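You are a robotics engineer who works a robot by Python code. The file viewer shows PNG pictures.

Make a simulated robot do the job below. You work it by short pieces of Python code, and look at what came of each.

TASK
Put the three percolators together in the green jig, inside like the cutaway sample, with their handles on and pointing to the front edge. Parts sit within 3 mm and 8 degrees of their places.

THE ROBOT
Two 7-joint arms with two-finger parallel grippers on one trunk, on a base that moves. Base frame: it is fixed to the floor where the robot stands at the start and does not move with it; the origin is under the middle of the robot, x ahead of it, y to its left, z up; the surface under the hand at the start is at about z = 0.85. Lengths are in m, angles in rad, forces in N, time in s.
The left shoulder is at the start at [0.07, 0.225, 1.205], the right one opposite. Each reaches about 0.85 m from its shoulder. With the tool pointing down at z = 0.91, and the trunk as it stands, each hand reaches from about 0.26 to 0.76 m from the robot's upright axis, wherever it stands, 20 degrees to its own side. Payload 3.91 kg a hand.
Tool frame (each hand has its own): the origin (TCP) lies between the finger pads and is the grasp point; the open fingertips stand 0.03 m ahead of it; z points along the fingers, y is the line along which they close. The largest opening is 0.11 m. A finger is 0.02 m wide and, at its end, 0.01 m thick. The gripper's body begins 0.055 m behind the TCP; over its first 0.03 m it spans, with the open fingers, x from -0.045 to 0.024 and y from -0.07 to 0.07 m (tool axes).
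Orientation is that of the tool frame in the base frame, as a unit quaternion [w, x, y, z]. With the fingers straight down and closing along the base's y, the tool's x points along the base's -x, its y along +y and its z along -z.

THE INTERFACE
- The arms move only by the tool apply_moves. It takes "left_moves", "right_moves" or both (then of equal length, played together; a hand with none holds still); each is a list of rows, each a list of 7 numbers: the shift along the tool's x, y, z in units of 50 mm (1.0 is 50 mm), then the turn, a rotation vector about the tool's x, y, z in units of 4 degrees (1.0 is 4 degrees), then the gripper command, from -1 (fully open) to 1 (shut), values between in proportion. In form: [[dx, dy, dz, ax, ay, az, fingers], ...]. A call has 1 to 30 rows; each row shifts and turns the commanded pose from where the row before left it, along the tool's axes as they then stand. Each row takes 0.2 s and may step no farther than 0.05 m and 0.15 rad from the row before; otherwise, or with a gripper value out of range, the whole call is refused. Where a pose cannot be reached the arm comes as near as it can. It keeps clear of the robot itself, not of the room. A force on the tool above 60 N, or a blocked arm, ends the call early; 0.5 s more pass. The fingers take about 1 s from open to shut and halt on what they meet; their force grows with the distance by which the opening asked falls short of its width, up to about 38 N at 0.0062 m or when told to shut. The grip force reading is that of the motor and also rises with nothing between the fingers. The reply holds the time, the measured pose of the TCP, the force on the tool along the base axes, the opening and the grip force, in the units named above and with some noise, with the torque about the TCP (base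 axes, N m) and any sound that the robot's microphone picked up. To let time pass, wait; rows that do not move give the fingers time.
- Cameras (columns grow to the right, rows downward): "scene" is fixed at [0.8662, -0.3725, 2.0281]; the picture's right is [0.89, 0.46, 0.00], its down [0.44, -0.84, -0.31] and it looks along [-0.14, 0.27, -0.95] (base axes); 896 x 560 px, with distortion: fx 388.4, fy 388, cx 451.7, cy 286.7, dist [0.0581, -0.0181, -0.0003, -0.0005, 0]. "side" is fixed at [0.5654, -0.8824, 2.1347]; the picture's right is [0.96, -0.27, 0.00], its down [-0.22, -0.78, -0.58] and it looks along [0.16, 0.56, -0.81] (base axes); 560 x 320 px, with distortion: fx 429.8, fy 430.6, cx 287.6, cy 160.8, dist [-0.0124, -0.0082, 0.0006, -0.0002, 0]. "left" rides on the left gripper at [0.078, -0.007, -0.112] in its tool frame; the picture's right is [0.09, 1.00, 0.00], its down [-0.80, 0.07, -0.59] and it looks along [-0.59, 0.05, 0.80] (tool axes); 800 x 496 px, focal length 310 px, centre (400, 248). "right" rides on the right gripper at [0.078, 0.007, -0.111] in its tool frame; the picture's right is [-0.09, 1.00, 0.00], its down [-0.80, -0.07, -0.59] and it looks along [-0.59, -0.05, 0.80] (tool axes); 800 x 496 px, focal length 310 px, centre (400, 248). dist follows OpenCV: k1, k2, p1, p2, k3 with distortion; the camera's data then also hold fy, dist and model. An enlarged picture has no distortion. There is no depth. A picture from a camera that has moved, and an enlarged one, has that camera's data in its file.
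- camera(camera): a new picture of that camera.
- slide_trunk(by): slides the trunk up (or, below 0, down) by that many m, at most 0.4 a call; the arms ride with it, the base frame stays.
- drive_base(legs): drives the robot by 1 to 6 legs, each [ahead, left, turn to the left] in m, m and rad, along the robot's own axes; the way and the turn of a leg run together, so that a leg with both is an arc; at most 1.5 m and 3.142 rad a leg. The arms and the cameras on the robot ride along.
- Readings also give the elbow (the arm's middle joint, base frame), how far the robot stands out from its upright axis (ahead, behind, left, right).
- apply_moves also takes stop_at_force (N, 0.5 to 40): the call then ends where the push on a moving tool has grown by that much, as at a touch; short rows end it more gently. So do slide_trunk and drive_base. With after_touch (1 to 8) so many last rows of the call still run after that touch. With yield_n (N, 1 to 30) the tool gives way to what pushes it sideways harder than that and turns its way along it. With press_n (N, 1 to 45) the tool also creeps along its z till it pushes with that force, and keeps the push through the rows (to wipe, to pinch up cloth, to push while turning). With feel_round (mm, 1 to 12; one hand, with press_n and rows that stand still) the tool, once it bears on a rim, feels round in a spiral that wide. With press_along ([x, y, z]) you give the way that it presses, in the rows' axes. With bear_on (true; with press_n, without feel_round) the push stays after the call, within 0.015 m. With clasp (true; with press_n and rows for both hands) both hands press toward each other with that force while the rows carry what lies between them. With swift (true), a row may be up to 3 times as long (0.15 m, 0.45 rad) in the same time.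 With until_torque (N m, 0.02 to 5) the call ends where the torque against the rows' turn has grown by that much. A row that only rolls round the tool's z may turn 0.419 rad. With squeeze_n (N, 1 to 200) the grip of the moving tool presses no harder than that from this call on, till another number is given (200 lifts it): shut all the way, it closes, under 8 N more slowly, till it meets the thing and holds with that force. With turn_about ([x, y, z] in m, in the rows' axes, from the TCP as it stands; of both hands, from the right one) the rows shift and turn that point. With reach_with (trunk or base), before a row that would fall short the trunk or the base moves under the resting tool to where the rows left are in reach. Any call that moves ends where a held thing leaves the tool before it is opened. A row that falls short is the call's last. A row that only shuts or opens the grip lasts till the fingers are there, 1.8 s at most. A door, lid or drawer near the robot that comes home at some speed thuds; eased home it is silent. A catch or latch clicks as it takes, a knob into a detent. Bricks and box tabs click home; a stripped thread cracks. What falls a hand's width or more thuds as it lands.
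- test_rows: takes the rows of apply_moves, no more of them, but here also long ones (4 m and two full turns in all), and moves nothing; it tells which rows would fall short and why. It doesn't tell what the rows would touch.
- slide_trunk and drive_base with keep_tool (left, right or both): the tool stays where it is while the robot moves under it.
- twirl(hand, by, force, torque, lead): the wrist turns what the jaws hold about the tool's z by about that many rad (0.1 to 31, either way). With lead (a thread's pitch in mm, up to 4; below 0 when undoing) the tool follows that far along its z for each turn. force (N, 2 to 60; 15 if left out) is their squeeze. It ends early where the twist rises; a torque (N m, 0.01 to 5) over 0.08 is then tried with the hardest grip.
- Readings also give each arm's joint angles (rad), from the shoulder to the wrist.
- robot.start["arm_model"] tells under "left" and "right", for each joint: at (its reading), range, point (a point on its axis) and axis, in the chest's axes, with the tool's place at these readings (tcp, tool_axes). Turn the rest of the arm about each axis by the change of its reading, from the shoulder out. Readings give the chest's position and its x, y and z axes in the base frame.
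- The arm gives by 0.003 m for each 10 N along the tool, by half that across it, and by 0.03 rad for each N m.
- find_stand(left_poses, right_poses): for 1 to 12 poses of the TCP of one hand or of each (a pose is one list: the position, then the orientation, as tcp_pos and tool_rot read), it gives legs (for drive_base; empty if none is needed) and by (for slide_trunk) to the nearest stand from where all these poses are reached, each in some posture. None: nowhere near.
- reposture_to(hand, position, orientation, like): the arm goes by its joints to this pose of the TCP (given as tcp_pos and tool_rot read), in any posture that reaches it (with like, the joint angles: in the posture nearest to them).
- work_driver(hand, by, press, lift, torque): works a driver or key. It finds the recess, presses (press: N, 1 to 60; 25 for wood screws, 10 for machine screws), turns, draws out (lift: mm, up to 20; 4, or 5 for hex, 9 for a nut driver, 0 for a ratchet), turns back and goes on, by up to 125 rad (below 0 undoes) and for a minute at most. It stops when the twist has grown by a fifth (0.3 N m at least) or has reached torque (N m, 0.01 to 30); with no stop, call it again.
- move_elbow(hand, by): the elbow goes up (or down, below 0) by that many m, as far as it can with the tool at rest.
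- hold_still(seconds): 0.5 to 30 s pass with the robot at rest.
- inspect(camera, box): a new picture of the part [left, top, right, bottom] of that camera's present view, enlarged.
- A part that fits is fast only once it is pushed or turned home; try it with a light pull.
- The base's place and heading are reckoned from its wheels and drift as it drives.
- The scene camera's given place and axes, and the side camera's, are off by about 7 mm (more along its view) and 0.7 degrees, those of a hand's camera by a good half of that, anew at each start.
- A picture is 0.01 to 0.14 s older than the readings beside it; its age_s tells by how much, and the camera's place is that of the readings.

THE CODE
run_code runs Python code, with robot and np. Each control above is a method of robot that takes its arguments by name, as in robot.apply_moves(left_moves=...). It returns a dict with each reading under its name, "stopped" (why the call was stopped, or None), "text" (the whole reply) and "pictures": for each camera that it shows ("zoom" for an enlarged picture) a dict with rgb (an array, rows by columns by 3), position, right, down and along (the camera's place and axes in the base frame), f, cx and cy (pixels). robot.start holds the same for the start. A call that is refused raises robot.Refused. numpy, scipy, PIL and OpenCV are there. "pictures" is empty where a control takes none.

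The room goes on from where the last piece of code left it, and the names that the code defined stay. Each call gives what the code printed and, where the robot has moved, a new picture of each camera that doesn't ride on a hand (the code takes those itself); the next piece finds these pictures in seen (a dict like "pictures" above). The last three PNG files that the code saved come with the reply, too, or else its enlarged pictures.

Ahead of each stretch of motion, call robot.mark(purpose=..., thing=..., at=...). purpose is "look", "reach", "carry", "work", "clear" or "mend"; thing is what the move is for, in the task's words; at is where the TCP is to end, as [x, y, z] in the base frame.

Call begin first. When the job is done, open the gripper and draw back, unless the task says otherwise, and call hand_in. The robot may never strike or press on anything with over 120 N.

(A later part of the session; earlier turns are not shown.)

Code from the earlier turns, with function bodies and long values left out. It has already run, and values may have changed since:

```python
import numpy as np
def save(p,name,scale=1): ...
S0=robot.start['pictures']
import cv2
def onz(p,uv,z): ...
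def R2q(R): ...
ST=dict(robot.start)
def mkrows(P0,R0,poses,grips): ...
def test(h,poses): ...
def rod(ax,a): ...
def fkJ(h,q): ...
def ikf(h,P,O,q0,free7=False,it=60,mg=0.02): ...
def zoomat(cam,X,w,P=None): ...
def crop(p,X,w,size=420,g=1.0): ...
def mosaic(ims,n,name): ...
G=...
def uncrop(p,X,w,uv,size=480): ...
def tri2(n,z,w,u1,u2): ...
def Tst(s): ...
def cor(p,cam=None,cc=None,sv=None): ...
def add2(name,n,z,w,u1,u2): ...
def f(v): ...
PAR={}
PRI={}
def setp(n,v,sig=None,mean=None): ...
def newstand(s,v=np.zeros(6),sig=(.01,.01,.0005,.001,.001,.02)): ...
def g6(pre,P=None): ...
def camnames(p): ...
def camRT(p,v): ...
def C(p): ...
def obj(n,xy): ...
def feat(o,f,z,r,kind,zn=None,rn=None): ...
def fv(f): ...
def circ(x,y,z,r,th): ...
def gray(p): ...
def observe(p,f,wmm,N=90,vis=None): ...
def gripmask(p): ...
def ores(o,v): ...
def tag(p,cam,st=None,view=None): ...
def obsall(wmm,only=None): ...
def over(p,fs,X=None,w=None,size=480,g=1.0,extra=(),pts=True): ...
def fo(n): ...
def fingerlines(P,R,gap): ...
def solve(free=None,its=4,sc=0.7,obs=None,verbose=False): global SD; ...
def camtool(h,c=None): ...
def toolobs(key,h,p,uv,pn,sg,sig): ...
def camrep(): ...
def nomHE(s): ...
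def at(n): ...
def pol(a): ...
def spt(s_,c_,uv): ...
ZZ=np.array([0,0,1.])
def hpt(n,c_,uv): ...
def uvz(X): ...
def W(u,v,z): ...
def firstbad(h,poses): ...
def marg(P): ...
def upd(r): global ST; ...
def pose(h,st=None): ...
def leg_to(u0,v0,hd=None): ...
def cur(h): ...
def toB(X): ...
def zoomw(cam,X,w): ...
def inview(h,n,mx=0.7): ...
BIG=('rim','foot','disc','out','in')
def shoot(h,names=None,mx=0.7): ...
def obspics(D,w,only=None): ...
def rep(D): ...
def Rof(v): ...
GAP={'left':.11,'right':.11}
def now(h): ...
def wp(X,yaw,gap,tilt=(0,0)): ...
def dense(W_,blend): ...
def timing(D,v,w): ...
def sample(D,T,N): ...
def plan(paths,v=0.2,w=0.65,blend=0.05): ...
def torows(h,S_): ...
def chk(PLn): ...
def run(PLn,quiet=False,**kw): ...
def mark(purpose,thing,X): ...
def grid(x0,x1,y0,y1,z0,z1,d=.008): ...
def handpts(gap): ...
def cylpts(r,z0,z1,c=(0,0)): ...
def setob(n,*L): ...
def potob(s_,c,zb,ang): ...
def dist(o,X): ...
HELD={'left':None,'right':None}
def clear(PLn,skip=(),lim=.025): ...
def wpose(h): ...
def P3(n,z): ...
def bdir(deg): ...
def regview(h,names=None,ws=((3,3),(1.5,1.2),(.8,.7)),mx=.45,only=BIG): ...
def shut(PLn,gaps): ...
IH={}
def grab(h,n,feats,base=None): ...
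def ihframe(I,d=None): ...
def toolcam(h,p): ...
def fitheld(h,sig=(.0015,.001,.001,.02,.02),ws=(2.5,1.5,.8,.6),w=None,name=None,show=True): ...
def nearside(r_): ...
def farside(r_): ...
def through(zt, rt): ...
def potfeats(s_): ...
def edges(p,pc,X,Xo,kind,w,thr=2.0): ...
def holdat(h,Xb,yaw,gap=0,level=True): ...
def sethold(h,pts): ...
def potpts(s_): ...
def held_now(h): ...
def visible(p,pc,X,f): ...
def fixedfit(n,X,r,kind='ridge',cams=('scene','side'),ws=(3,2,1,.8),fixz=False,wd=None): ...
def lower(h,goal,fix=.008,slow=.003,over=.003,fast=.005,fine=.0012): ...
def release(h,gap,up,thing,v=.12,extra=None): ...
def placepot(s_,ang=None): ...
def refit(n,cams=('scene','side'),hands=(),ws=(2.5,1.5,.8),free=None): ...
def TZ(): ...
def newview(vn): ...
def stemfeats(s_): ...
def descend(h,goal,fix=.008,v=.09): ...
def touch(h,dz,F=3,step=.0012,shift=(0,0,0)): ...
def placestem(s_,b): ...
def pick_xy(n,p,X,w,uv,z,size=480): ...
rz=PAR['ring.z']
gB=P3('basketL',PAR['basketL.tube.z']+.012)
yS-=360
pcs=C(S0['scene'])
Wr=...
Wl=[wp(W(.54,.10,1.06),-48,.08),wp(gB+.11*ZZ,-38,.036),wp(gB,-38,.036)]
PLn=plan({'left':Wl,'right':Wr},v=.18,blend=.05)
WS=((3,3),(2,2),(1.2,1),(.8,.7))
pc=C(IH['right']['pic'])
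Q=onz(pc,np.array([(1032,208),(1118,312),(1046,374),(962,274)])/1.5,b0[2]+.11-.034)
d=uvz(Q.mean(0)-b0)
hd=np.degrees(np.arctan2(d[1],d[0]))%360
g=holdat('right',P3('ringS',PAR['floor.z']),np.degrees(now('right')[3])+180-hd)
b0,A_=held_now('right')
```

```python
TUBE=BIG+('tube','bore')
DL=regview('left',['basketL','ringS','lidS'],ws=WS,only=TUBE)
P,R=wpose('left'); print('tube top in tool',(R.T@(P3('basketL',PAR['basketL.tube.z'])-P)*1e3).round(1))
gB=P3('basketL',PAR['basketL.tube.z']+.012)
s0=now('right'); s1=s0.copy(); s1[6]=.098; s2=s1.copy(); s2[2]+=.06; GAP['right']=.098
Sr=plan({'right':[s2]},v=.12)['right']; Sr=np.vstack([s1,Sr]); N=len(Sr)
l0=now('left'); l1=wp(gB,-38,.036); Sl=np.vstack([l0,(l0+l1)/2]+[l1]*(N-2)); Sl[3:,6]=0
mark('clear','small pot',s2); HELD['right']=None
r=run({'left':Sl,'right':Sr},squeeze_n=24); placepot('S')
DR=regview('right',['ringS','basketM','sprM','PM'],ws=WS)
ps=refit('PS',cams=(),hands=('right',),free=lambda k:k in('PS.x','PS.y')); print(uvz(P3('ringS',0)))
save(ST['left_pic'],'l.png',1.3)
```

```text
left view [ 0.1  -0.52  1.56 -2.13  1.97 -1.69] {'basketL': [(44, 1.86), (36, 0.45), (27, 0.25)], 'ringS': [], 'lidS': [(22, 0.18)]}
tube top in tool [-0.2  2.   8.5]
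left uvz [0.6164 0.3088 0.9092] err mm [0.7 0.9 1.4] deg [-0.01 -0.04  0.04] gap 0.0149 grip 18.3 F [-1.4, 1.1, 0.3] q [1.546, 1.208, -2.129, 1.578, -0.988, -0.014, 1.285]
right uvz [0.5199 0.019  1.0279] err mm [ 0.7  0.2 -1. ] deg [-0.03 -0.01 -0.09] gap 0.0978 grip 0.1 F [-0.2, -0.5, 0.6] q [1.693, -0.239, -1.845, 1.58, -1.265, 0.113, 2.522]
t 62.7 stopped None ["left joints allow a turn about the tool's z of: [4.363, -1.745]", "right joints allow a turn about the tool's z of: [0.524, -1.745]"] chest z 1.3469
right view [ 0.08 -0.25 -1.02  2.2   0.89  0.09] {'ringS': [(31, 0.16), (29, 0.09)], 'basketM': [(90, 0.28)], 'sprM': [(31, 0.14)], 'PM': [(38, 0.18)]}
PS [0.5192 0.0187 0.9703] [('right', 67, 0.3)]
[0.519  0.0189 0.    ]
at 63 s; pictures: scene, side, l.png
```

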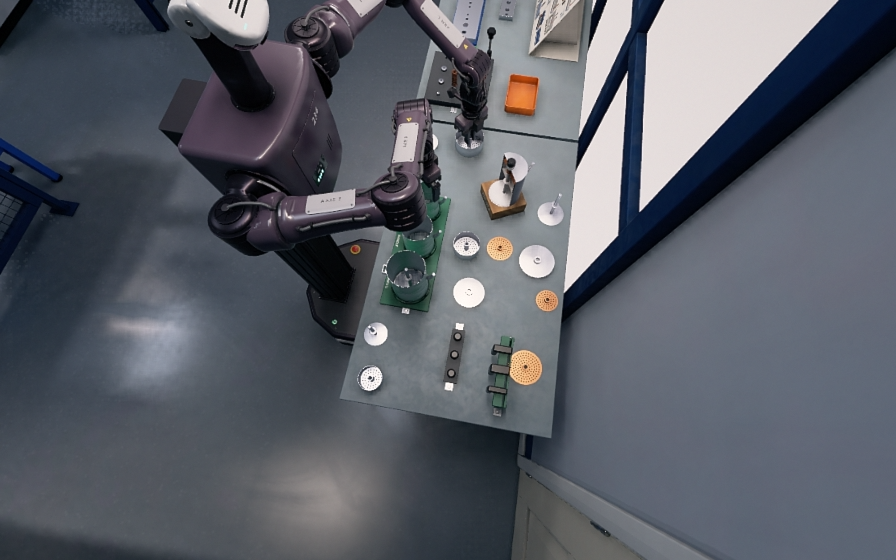

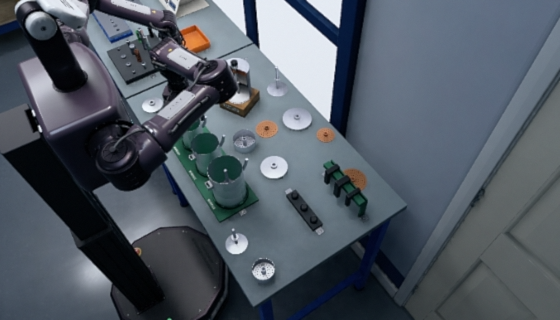

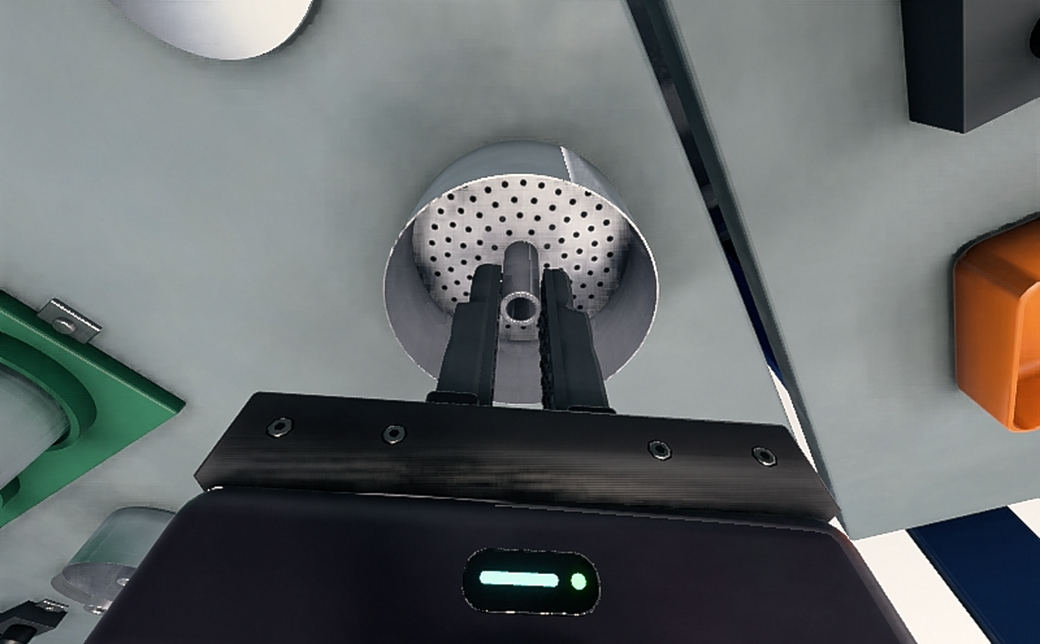

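```python
solve(its=3,verbose=True); camrep()
obspics(DL,1.0,TUBE); solve(its=3,verbose=True); print(rep(DL))
print({f_:np.array(fv(f_))[2:]-[TZ(),0] for s_ in 'SML' for f_ in fo('basket'+s_)})
def basketfeats(s_):
    R=PAR[f'basket{s_}.rim.r']; zt=PAR[f'basket{s_}.tube.z']-TZ()
    return [(PAR[f'basket{s_}.rim.z']-TZ(),R,'ridge',None),(0.0003,R+.0006,'any',nearside(R))]
D1=regview('left',['basketL','lidS'],ws=WS)
grab('left','basketL',basketfeats('L')); fitheld('left',sig=(.001,.001,.0005,.005,.003))
mosaic([over(DL['basketL'],fo('basketL'),size=700)],1,'a1.png')
```

```text
obs 274 median px 0.155
scene [ 0.22  1.45 -6.87] [ 0.509  0.131 -0.3  ] sd [1.03 0.81 1.01 0.02 0.03 0.06]
side [-1.53 -0.17 -4.79] [-0.245 -0.223  0.715] sd [1.22 0.84 1.24 0.02 0.04 0.05]
left [ 0.92 -5.74 -5.59] [ 0.276 -0.343 -0.126] sd [0.11 0.3  0.54 0.03 0.03 0.03]
right [ 1.61 -1.24  3.78] [-0.226  0.023  0.179] sd [0.14 0.3  0.53 0.03 0.03 0.03]
obs 274 median px 0.155
{'basketL': [(44, 0.76), (35, 0.6), (27, 0.17)], 'ringS': [], 'lidS': [(23, 0.13)]}
{'basketS.rim': array([0.0363, 0.034 ]), 'basketS.tube': array([0.0334, 0.0076]), 'basketS.bore': array([0.0334, 0.0055]), 'basketM.rim': array([0.042 , 0.0421]), 'basketM.tube': array([0.04  , 0.0076]), 'basketM.bore': array([0.04  , 0.0055]), 'basketL.rim': array([0.0483, 0.05  ]), 'basketL.tube': array([0.0459, 0.0076]), 'basketL.bore': array([0.0459, 0.0055])}
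left view [-0.86  0.16  0.22 -0.32 -0.25  0.49] {'basketL': [(55, 0.31)], 'lidS': [(23, 0.11)]}
left basketL base in tool mm [-0.4  0.2 58.4] axis [ 0.0132 -0.0035 -0.9999] chg [ -1.    0.3  -0.2  -2.7 -13. ] sd [0.1 0.1 0.2 2.3 1.3] [(59, 0.53), (33, 0.79)]
at 63 s; pictures: held_left.png, a1.png
```

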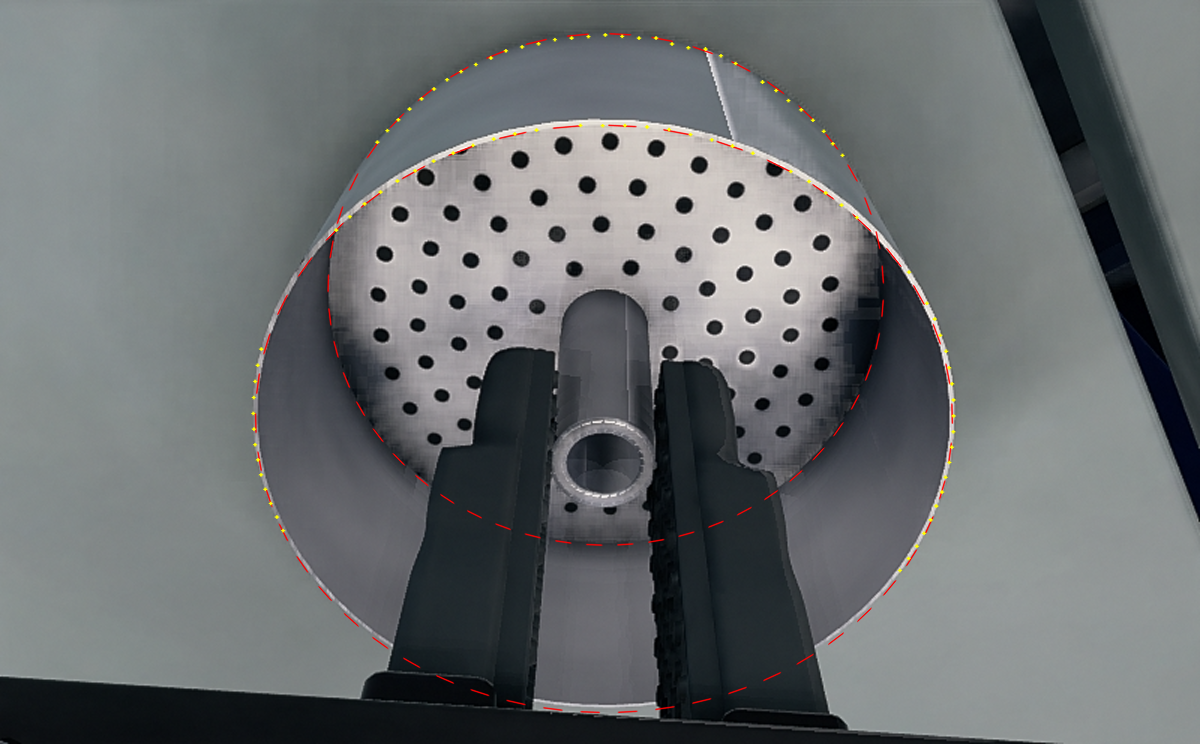

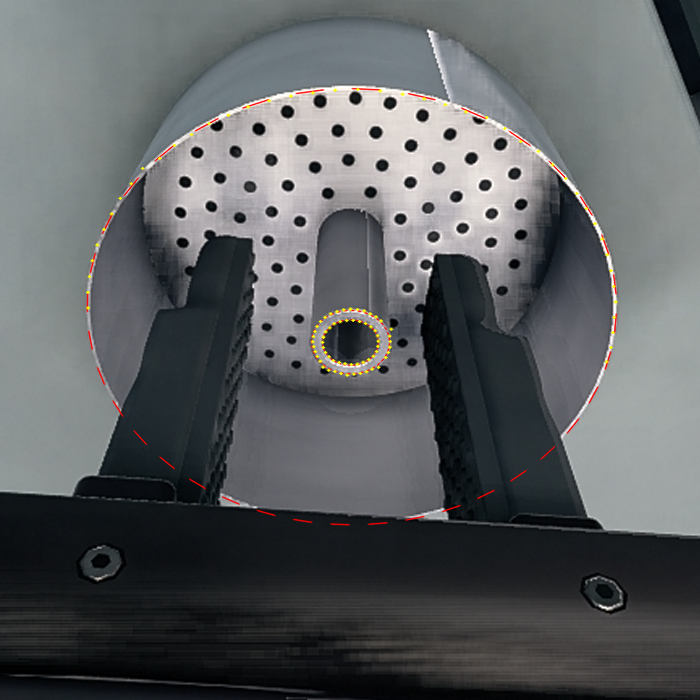

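```python
IH['left']['d'][:]=0
IH['left']['feats']=basketfeats('L')+[(PAR['basketL.tube.z']-TZ(),PAR['bore.r'],'bout',None)]
fitheld('left',sig=(.001,.001,.0004,.0005,.0005),show=False)
sethold('left',cylpts(.0506,0,.048))
b0,_=held_now('left'); zr=PAR['PL.rim.z']
Wl=[holdat('left',b0+[0,0,.09],-38),holdat('left',W(.58,.16,1.03),-50),holdat('left',P3('TL',zr+.045),-70),holdat('left',P3('TL',zr+.008),-70)]
gT=P3('stemS',PAR['stemS.top.z']+.008)
Wr=[wp(W(.525,-.03,1.075),50,.07),wp(W(.52,-.30,1.075),50,.04),wp(gT+.075*ZZ,50,.034),wp(gT,50,.034)]
PLn=plan({'left':Wl,'right':Wr},v=.2,blend=.05); clear(PLn); chk(PLn)
```

```text
left basketL base in tool mm [ 0.4  0.1 58.5] axis [ 0.0004 -0.0007 -1.    ] chg [-0.1  0.2 -0.1  0.  -0.1] sd [0.1 0.  0.1 0.5 0.5] [(62, 0.43), (12, 1.44), (36, 0.12)]
left near: {'held-table': '-0mm@0', 'held-PL': '11mm@21'}
right near: {'hand-stemS': '11mm@19'}
hand-hand 0.079
{'left': 21, 'right': 21} every row is in reach
at 63 s; pictures: scene, side, 384_zoom.png
```

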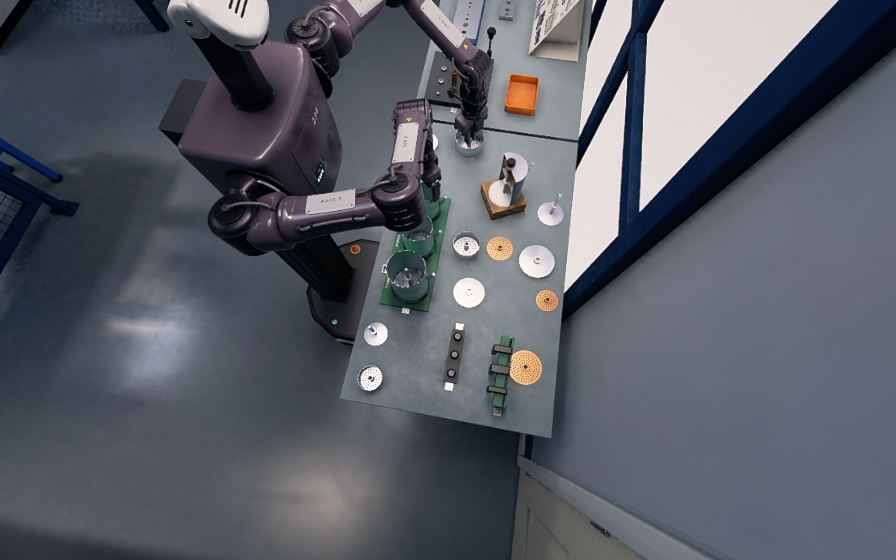

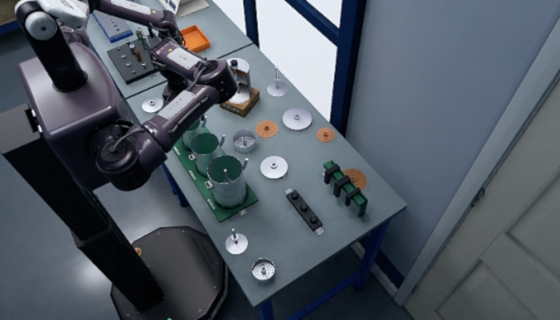

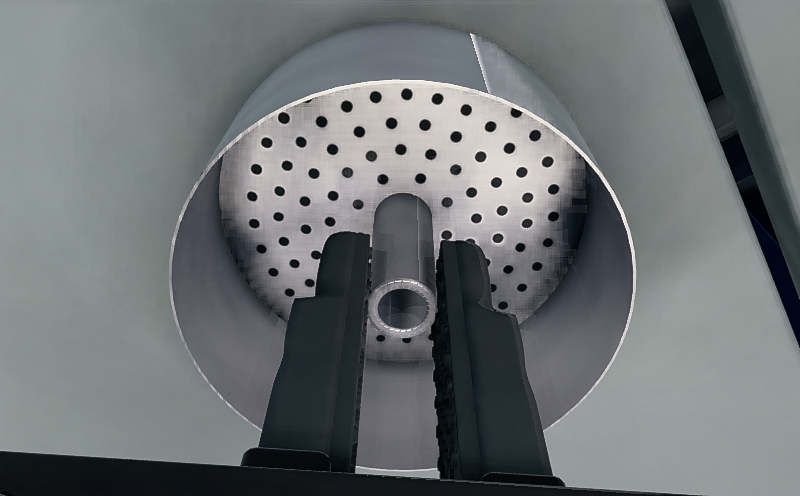

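```python
mark('carry','large basket',Wl[-1]); r=run(PLn)
save(ST['left_pic'],'l.png',1.3); save(ST['right_pic'],'r.png',1.3)
fitheld('left',sig=(.001,.001,.0004,.002,.002))
DL=regview('left',['PL','PM','lidM','ringL','ringM'],ws=WS)
b0,A_=held_now('left'); print('offset from stem mm',(uvz(b0-P3('TL',PAR['TL.top.z']))*1e3).round(1),'axis',uvz(A_[:,2]))
```

```text
left uvz [ 0.5176 -0.2564  1.0774] err mm [-1.5 -0.4  0.4] deg [-0.1   0.02  0.05] gap 0.0144 grip 20.9 F [-0.1, -0.1, -2.8] q [1.916, -0.209, -1.843, 1.681, -1.189, 0.298, 2.257]
right uvz [ 0.4431 -0.4215  0.9576] err mm [-1.2  4.  -2.1] deg [-0.27  0.44  0.07] gap 0.0345 grip 0.0 F [0.5, -0.2, 0.4] q [1.848, 1.482, -2.424, 2.374, -1.124, -0.384, 1.487]
t 68.2 stopped None ["left joints allow a turn about the tool's z of: [1.571, -0.873]", "right joints allow a turn about the tool's z of: [1.396, -4.363]"] chest z 1.3427
left basketL base in tool mm [-0.3  0.1 59. ] axis [ 0.0068  0.0003 -1.    ] chg [-0.7  0.   0.5  1.  -6.5] sd [0.1 0.1 0.1 1.6 1.2] [(46, 0.68), (34, 0.69), (29, 0.81)]
left view [ 0.5  -1.36 -0.42  1.41 -0.11 -1.3 ] {'PL': [(34, 0.28)], 'PM': [(19, 0.16)], 'lidM': [(64, 0.62)], 'ringL': [(23, 0.13), (31, 0.11)], 'ringM': [(13, 0.18), (16, 0.07)]}
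offset from stem mm [-1.5  0.6 13. ] axis [0.0009 0.0049 1.    ]
at 68 s; pictures: scene, side, l.png, r.png, held_left.png
```

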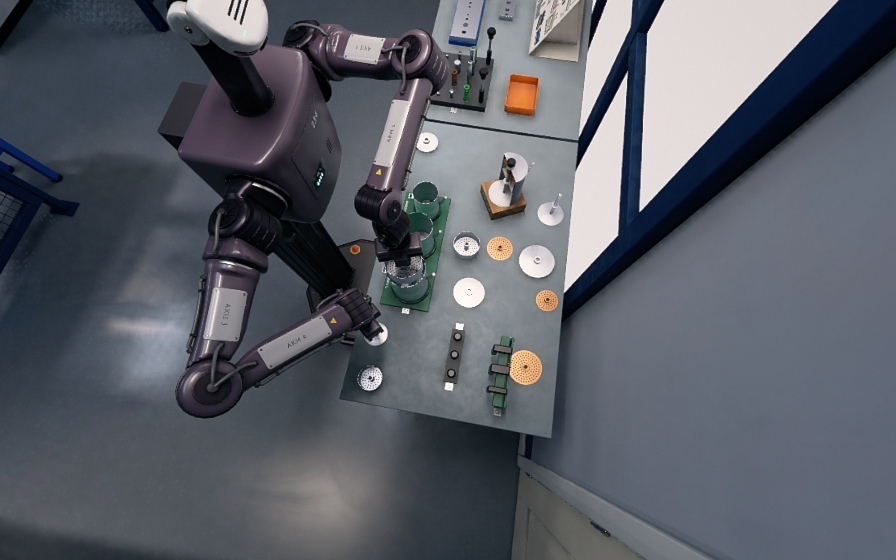

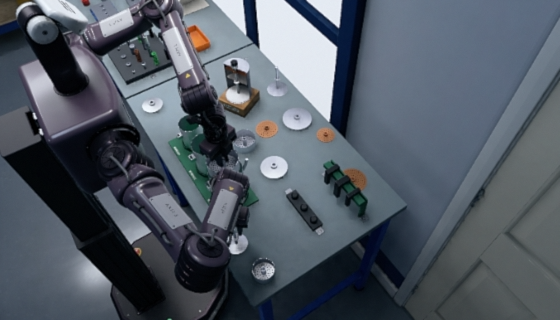

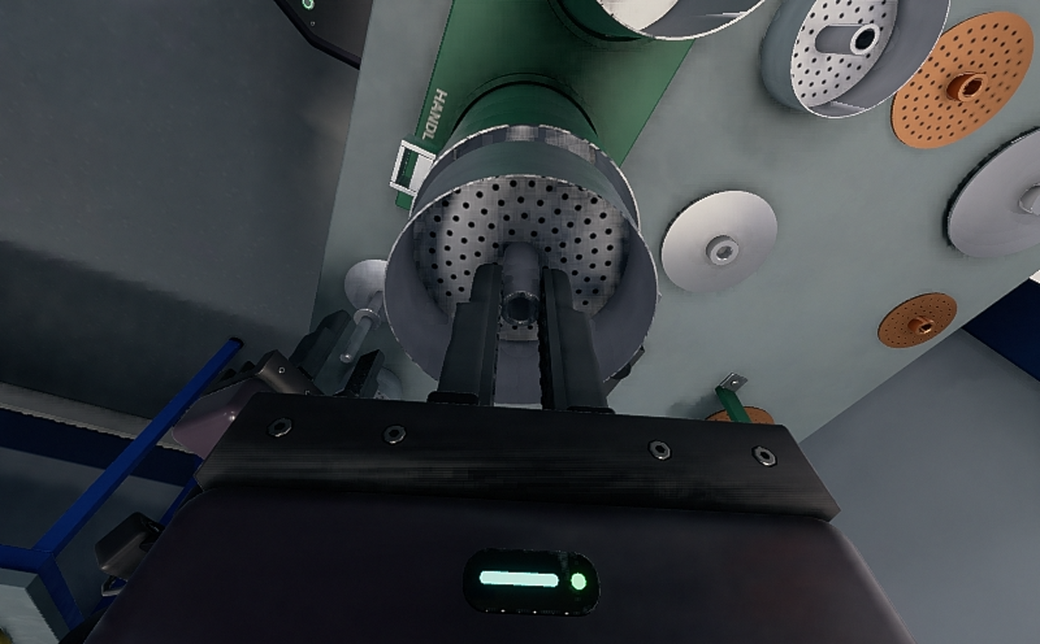

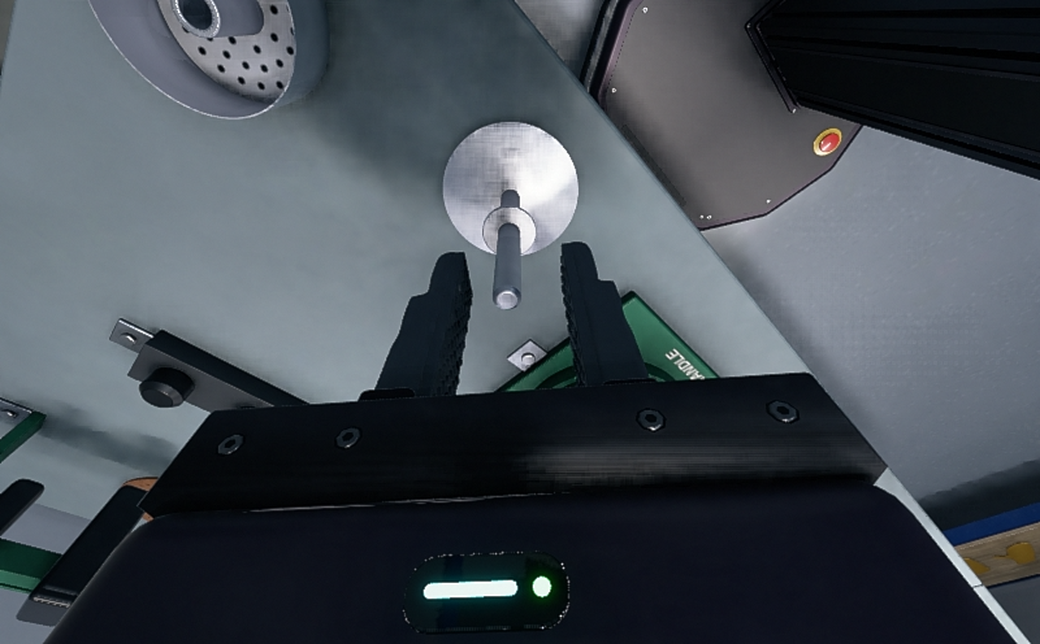

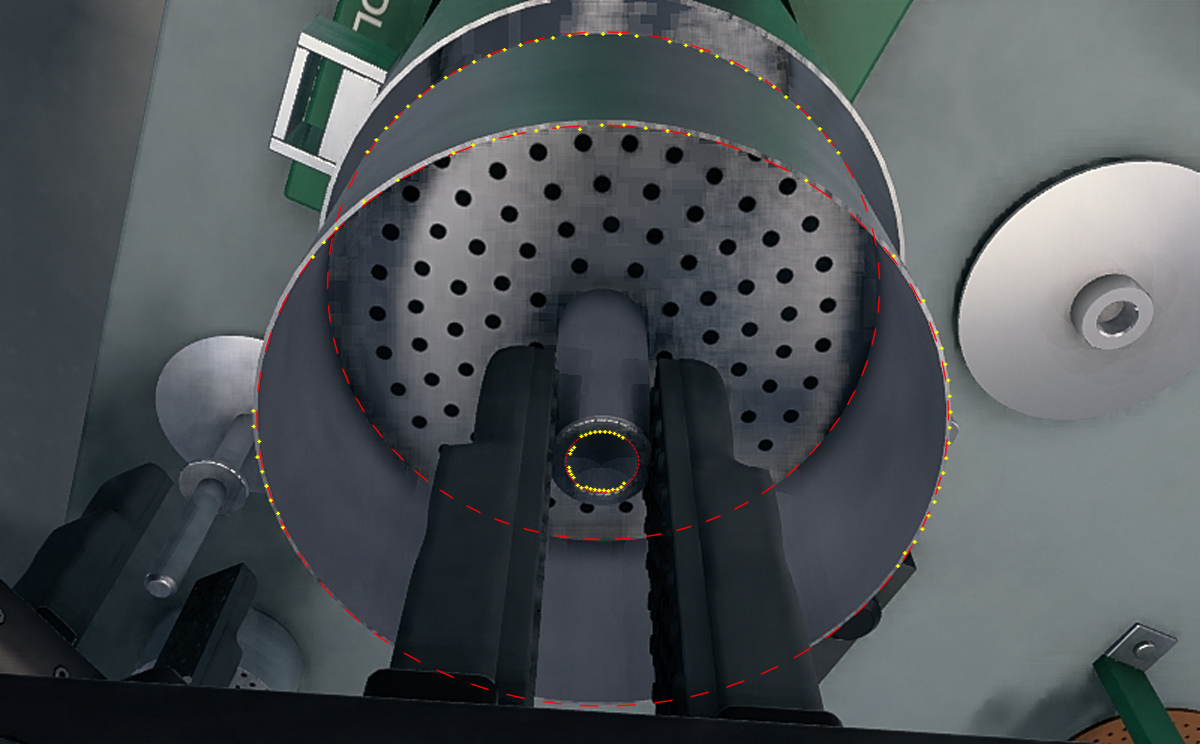

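```python
def thread(h,goal,entry,fix=.008,over=.003):
    """down to goal; entry = drop at which the bore meets the tip"""
    s0=now(h); dz=s0[2]-goal[2]; zs=list(np.linspace(0,fix,4)[1:])
    def seg(z1,st):
        z0=zs[-1]
        if z1>z0+2e-4: zs.extend(np.linspace(z0,z1,int(np.ceil((z1-z0)/st))+1)[1:])
    seg(entry-.002,.005); seg(min(entry+.004,dz-.003),.002); seg(dz-.003,.005); seg(dz+over,.0012)
    S_=[]
    for z in zs:
        s=s0+(goal-s0)*min(1,z/fix*1.3); s[2]=s0[2]-z; s[6]=goal[6]; S_.append(s)
    assert len(S_)<=30,len(S_)
    return {h:np.array(S_)}
IH['left']['d'][0]+=.0003; IH['left']['d'][3:]*=.3
def seatz(s_): return PAR['floor.z']+.003+PAR[f'stem{s_}.collar.z']-TZ()
b0,A_=held_now('left'); print(uvz(b0-P3('TL',0)),seatz('L'))
g=holdat('left',P3('TL',seatz('L')),-70); PLn=thread('left',g,b0[2]-PAR['TL.top.z']); print(len(PLn['left']))
mark('carry','large basket',g); r=run(PLn,stop_at_force=4)
DL=regview('left',['PL','PM','lidM','ringL','basketM'],ws=WS)
b0,A_=held_now('left'); print('offset from seat mm',(uvz(b0-P3('TL',seatz('L')))*1e3).round(1),'axis',uvz(A_[:,2]))
save(ST['left_pic'],'l.png',1.3)
```

```text
[-0.0016  0.0009  1.0178] 0.9400826410895509
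25
left uvz [ 0.5183 -0.2563  0.999 ] err mm [-0.7 -0.5  3. ] deg [-0.09 -0.02  0.14] gap 0.0144 grip 21.0 F [-1.1, -0.4, -1.6] q [1.782, -0.269, -1.993, 1.606, -1.086, 0.187, 2.234]
t 73.8 stopped stopped in row 25 (left hand): the force on the tool changed by as much as was asked; the commanded pose now lies on the row's line, as far along as the tool got ["left joints allow a turn about the tool's z of: [0.873, -0.873]", "stopped in row 25 (left hand): the force on the tool changed by as much as was asked; the commanded pose now lies on the row's line, as far along as the tool got"] chest z 1.3398
left view [ 1.61 -0.47 -0.24 -0.03  1.26 -0.6 ] {'PL': [(25, 0.3)], 'PM': [(13, 0.01)], 'lidM': [(42, 0.62)], 'ringL': [(22, 0.15), (31, 0.1)], 'basketM': [(42, 0.25)]}
offset from seat mm [ 0.6  0.7 -0.1] axis [ 0.0018 -0.0007  1.    ]
at 74 s; pictures: scene, side, l.png
```

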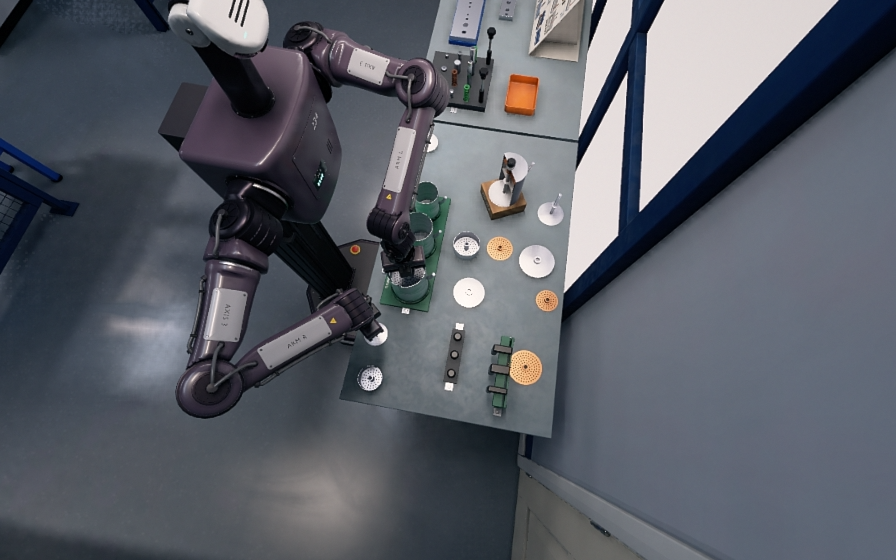

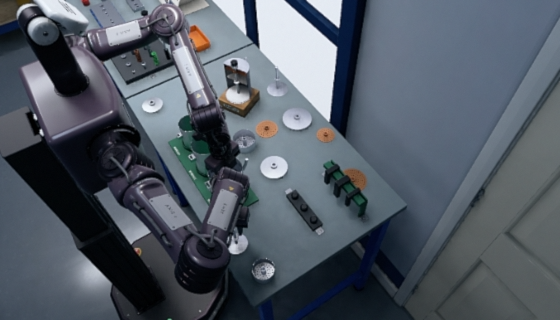

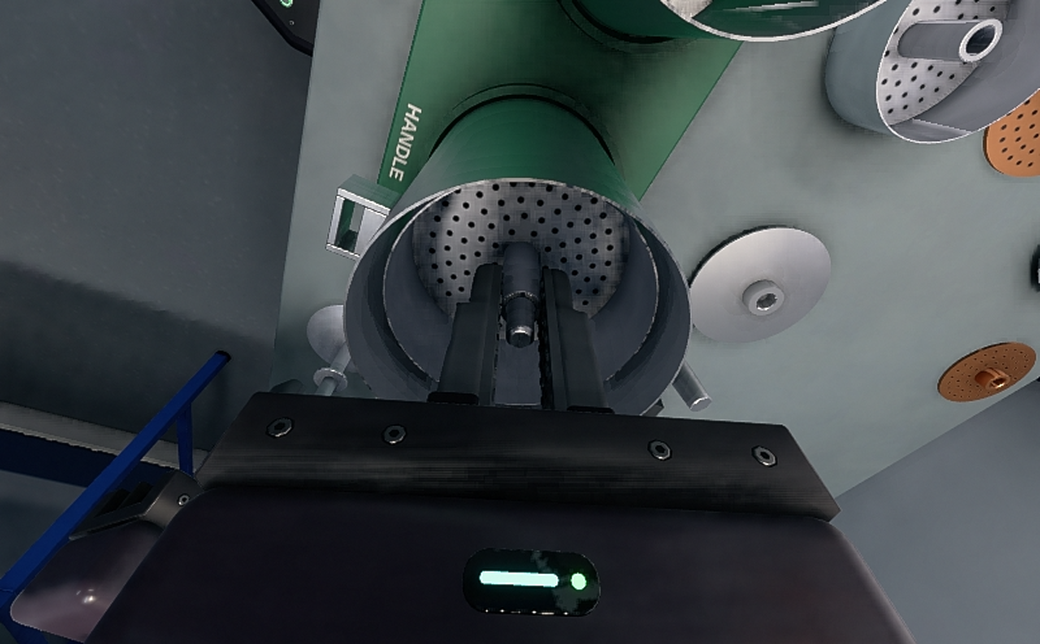

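```python
def rel_and_shut(hr,gap,up,thing,hg=None,goal=None,sq=24,v=.12):
    s0=now(hr); s1=s0.copy(); s1[6]=gap; s2=s1.copy(); s2[2]+=up; GAP[hr]=gap
    Sr=np.vstack([s1,plan({hr:[s2]},v=v)[hr]]); N=len(Sr); D={hr:Sr}
    if hg:
        l0=now(hg); Sl=np.vstack([l0,(l0+goal)/2]+[goal]*(N-2)); Sl[3:,6]=0; D[hg]=Sl
    mark('clear',thing,s2); HELD[hr]=None
    return run(D,**({'squeeze_n':sq} if hg else {}))
DR=regview('right',['stemS','basketS'],ws=((5,4),)+WS)
P,R=wpose('right'); print('stem top in tool',(R.T@(P3('stemS',PAR['stemS.top.z'])-P)*1e3).round(1))
gT=P3('stemS',PAR['stemS.top.z']+.008)
bL=b0.copy()
r=rel_and_shut('left',.03,.066,'large basket','right',wp(gT,50,.034),sq=26)
DL=regview('left',['PL','PM','lidM','ringL','basketM'],ws=WS)
def placebasket(s_,b):
    n='B'+s_; obj(n,b[:2]); G[n]=tuple(b[:2]); dz=seatz(s_)-TZ()
    feat(n,'rim',PAR[f'basket{s_}.rim.z']+dz,0,'ridge',rn=f'basket{s_}.rim.r'); PRI[n+'.rim.z']=(PAR[n+'.rim.z'],.001)
placebasket('L',bL)
v=fv('TL.top'); ps=[zoomw(c_,v[:3],.04) for c_ in('left','scene','side')]
mosaic([over(p,['TL.top'],w=.03,extra=[circ(*v[:2],v[2]-.002,.005,np.linspace(0,6.28,40))]) for p in ps]+[over(zoomw('left',v[:3],.25),['PL.rim','BL.rim'],w=.16)],2,'a1.png')
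```

```text
right view [-1.05  0.22 -0.2   0.1  -0.6  -0.37] {'stemS': [(79, 0.09)], 'basketS': [(46, 0.43)]}
stem top in tool [ 2.5 -1.9  6. ]
left uvz [ 0.521  -0.2552  1.0644] err mm [ 1.2 -0.1 -0.5] deg [-0.04  0.07  0.02] gap 0.0303 grip 0.1 F [1.1, 0.2, -0.8] q [1.89, -0.213, -1.855, 1.665, -1.189, 0.278, 2.243]
right uvz [ 0.4438 -0.4259  0.9609] err mm [-0.5 -0.5  1.2] deg [0.34 0.17 0.17] gap 0.0089 grip 16.3 F [-0.9, -0.8, -0.6] q [1.862, 1.504, -2.409, 2.381, -1.157, -0.372, 1.475]
t 76.0 stopped None ["left joints allow a turn about the tool's z of: [1.571, -0.873]", "right joints allow a turn about the tool's z of: [1.396, -4.363]"] chest z 1.3399
left view [-0.19 -0.46 -1.   -0.73 -0.22 -0.98] {'PL': [(53, 0.26)], 'PM': [(15, 0.19)], 'lidM': [(60, 0.53)], 'ringL': [(22, 0.2), (31, 0.08)], 'basketM': [(56, 0.23)]}
at 76 s; pictures: scene, side, a1.png
```

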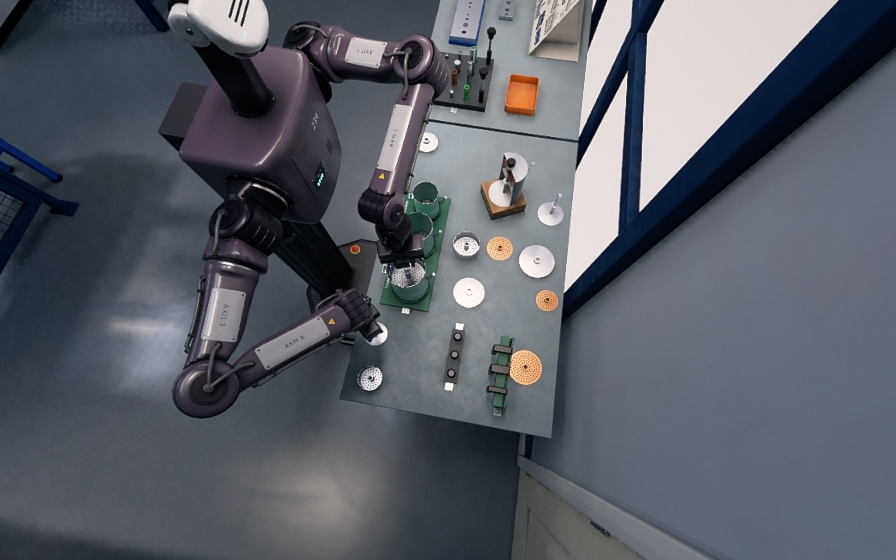

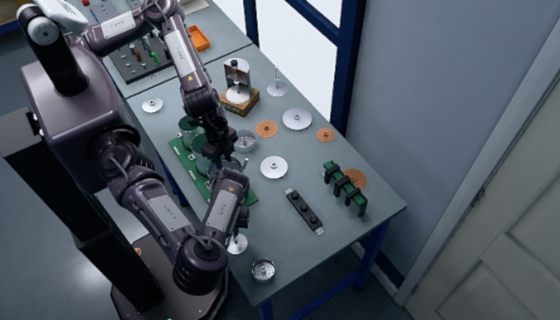

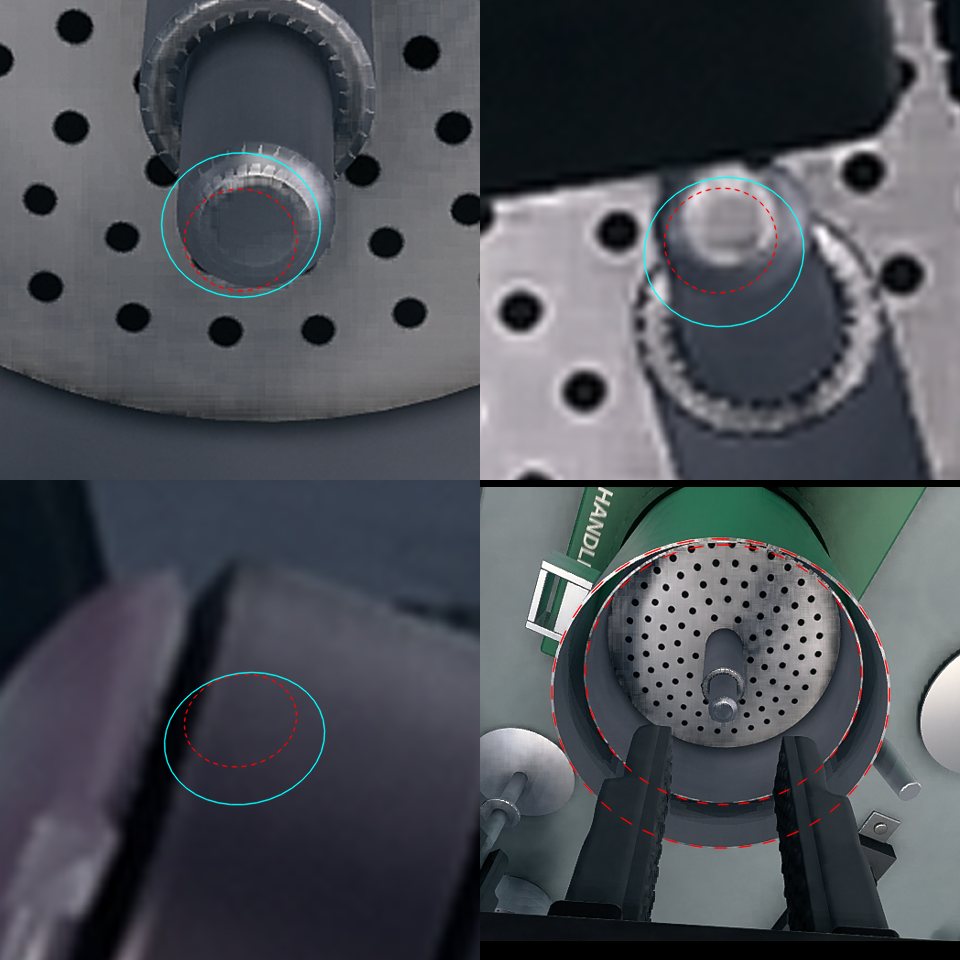

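```python
X1=pick_xy('TL',ps[0],v[:3],.03,(255,229),v[2]); X2=pick_xy('TL',ps[1],v[:3],.03,(246,222),v[2]); print(uvz(X1),uvz(X2),uvz(P3('PL',0)))
X=(X1+X2)/2; setp('TL.x',X[0],.002);setp('TL.y',X[1],.002)
DR=regview('right',['stemS','basketS'],ws=WS)
grab('right','stemS',stemfeats('S')); fitheld('right',sig=(.0015,.001,.0004,.002,.002),show=False)
sethold('right',np.vstack([cylpts(.036,0,.003),cylpts(.005,0,.10)]))
b0,_=held_now('right'); zr=PAR['PS.rim.z']
Wr=[holdat('right',b0+[0,0,.04],50),holdat('right',W(.55,-.41,.97),50),holdat('right',W(.58,-.33,1.04),50),holdat('right',W(.54,-.10,1.04),50),holdat('right',P3('PS',zr+.045),50),holdat('right',P3('PS',zr+.01),50)]
Wl=[wp(W(.525,-.20,1.09),-68,.03),wp(W(.56,.22,1.11),-40,.04)]
PLn=plan({'left':Wl,'right':Wr},v=.2,blend=.05); clear(PLn); chk(PLn)
```

```text
[ 0.5195 -0.2545  1.0049] [ 0.5191 -0.2543  1.0049] [ 0.5188 -0.2549  0.    ]
right view [-0.07 -0.67  0.98 -1.16 -0.95  2.8 ] {'stemS': [(63, 0.17)], 'basketS': [(48, 0.38)]}
right stemS base in tool mm [ -0.3  -0.4 109.4] axis [-0.0028  0.0047 -1.    ] chg [-0.1  0.   0.3 -0.1  0. ] sd [0.1 0.  0.2 1.9 2. ] [(84, 0.1)]
left near: {}
right near: {'held-table': '-1mm@0', 'held-PL': '17mm@7', 'held-PS': '12mm@19'}
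hand-hand 0.073
{'left': 19, 'right': 19} every row is in reach
at 76 s; pictures: scene, side, 421_zoom.png, 422_zoom.png, 423_zoom.png
```

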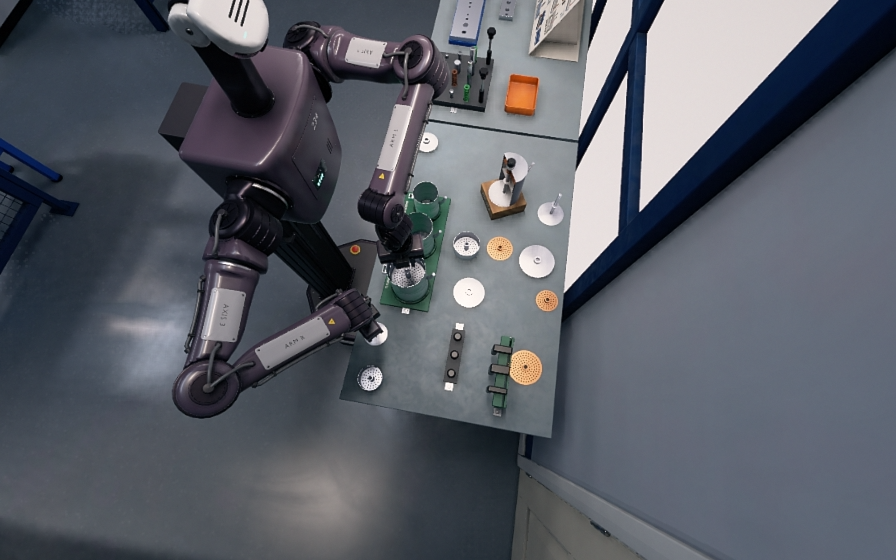

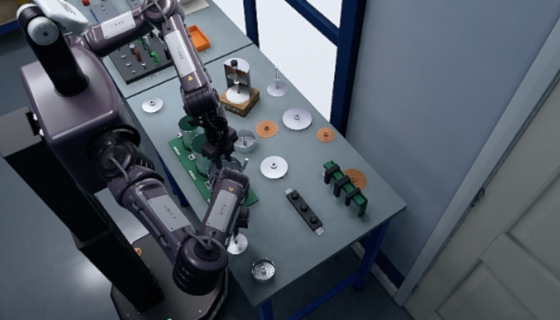

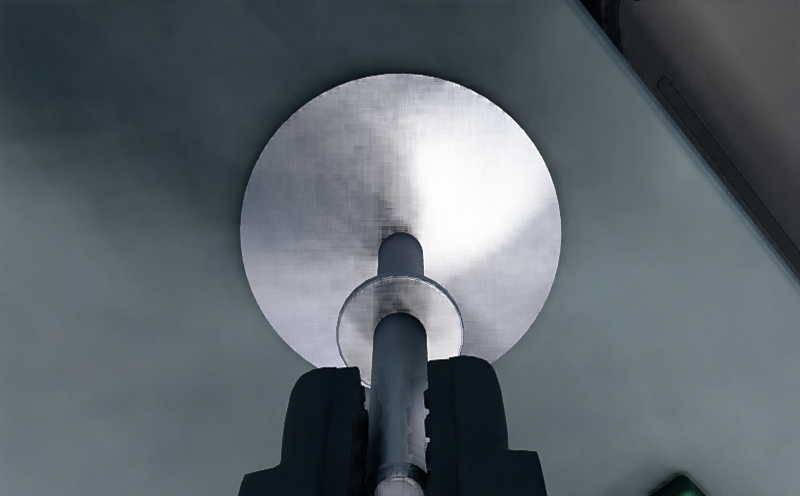

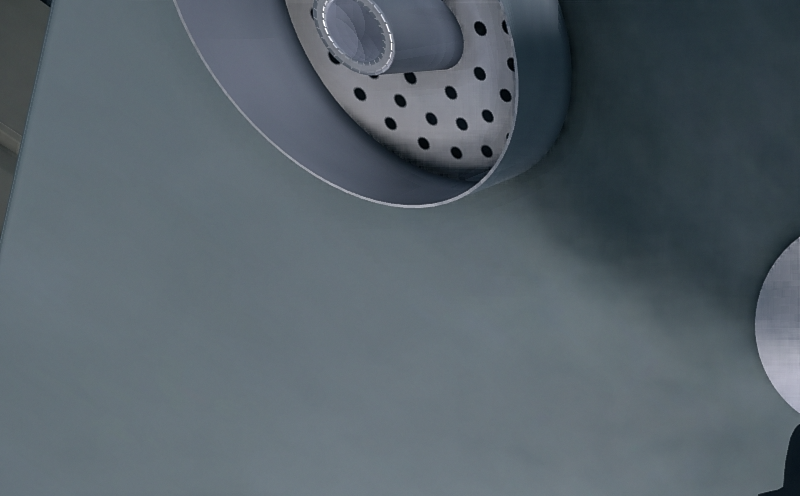

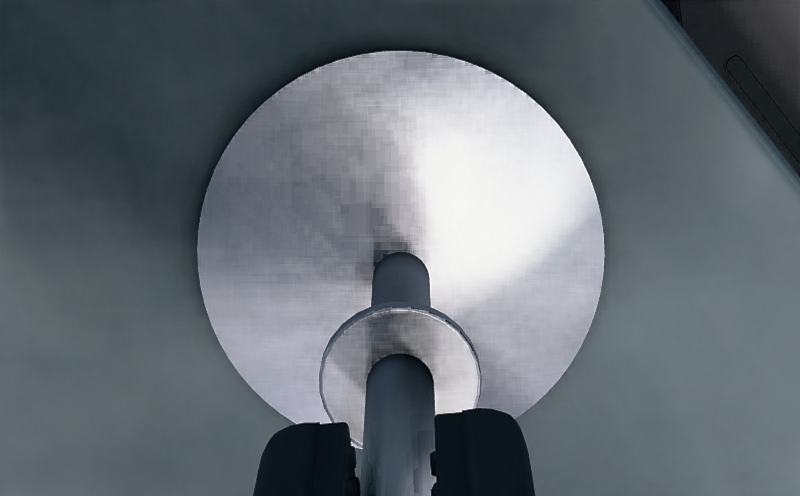

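```python
def square(h,ax=None):
    I=IH[h]; o,A=ihframe(I); a_=A[:,2]; t=np.array([a_[0] if ax is None else ax,0,-1.]); t/=np.linalg.norm(t)
    I['o'],I['A'],I['d']=o,cv2.Rodrigues(np.cross(a_,t))[0]@A,np.zeros(5)
square('right')
Wr=[holdat('right',b0+[0,0,.04],50),holdat('right',W(.55,-.425,.98),50),holdat('right',W(.585,-.35,1.048),50),holdat('right',W(.54,-.10,1.04),50),holdat('right',P3('PS',zr+.045),50),holdat('right',P3('PS',zr+.01),50)]
PLn=plan({'left':Wl,'right':Wr},v=.2,blend=.05); clear(PLn)
t_=robot.test_rows(**{h+'_moves':torows(h,S_) for h,S_ in PLn.items()})['text']; print(t_); assert t_=='every row is in reach'
mark('carry','small stem',Wr[-1]); r=run(PLn)
fitheld('right',sig=(.0015,.001,.0004,.002,.002))
DR=regview('right',['PS','PM','basketM','sprM','ringS'],ws=WS)
b0,A_=held_now('right'); print('foot offset mm',(uvz(b0-P3('PS',PAR['PS.rim.z']))*1e3).round(1),'axis',uvz(A_[:,2]))
```

```text
left near: {}
right near: {'held-table': '-1mm@0', 'held-PS': '11mm@20'}
hand-hand 0.073
every row is in reach
left uvz [0.5582 0.2173 1.1067] err mm [-1.8 -2.7 -3.3] deg [ 0.04 -0.18 -0.3 ] gap 0.0393 grip 0.1 F [0.1, 0.0, -0.2] q [2.466, 1.325, -2.443, 2.185, -1.459, 0.157, 1.662]
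right uvz [0.5167 0.0194 1.0866] err mm [-1.4  0.8 -3.1] deg [-0.21 -0.29  0.02] gap 0.0087 grip 26.9 F [0.4, -0.7, -0.5] q [1.993, -0.243, -1.864, 1.674, -1.133, 0.363, 2.632]
t 81.5 stopped None ["left joints allow a turn about the tool's z of: [4.538, -1.222]", "right joints allow a turn about the tool's z of: [0.524, -1.047]"] chest z 1.3425
right stemS base in tool mm [ -0.4  -0.2 109.4] axis [-0.0029  0.0001 -1.    ] chg [-0.1  0.2 -0.1  0.1  0.1] sd [0.1 0.  0.2 1.9 2. ] [(78, 0.15)]
right view [-1.14  0.27  0.15 -0.45 -2.11 -0.83] {'PS': [(57, 0.23)], 'PM': [(38, 0.17)], 'basketM': [(89, 0.25)], 'sprM': [(43, 0.16)], 'ringS': [(32, 0.17), (29, 0.1)]}
foot offset mm [-0.3 -0.4  7. ] axis [0.0001 0.006  1.    ]
at 81 s; pictures: scene, side, held_right.png
```

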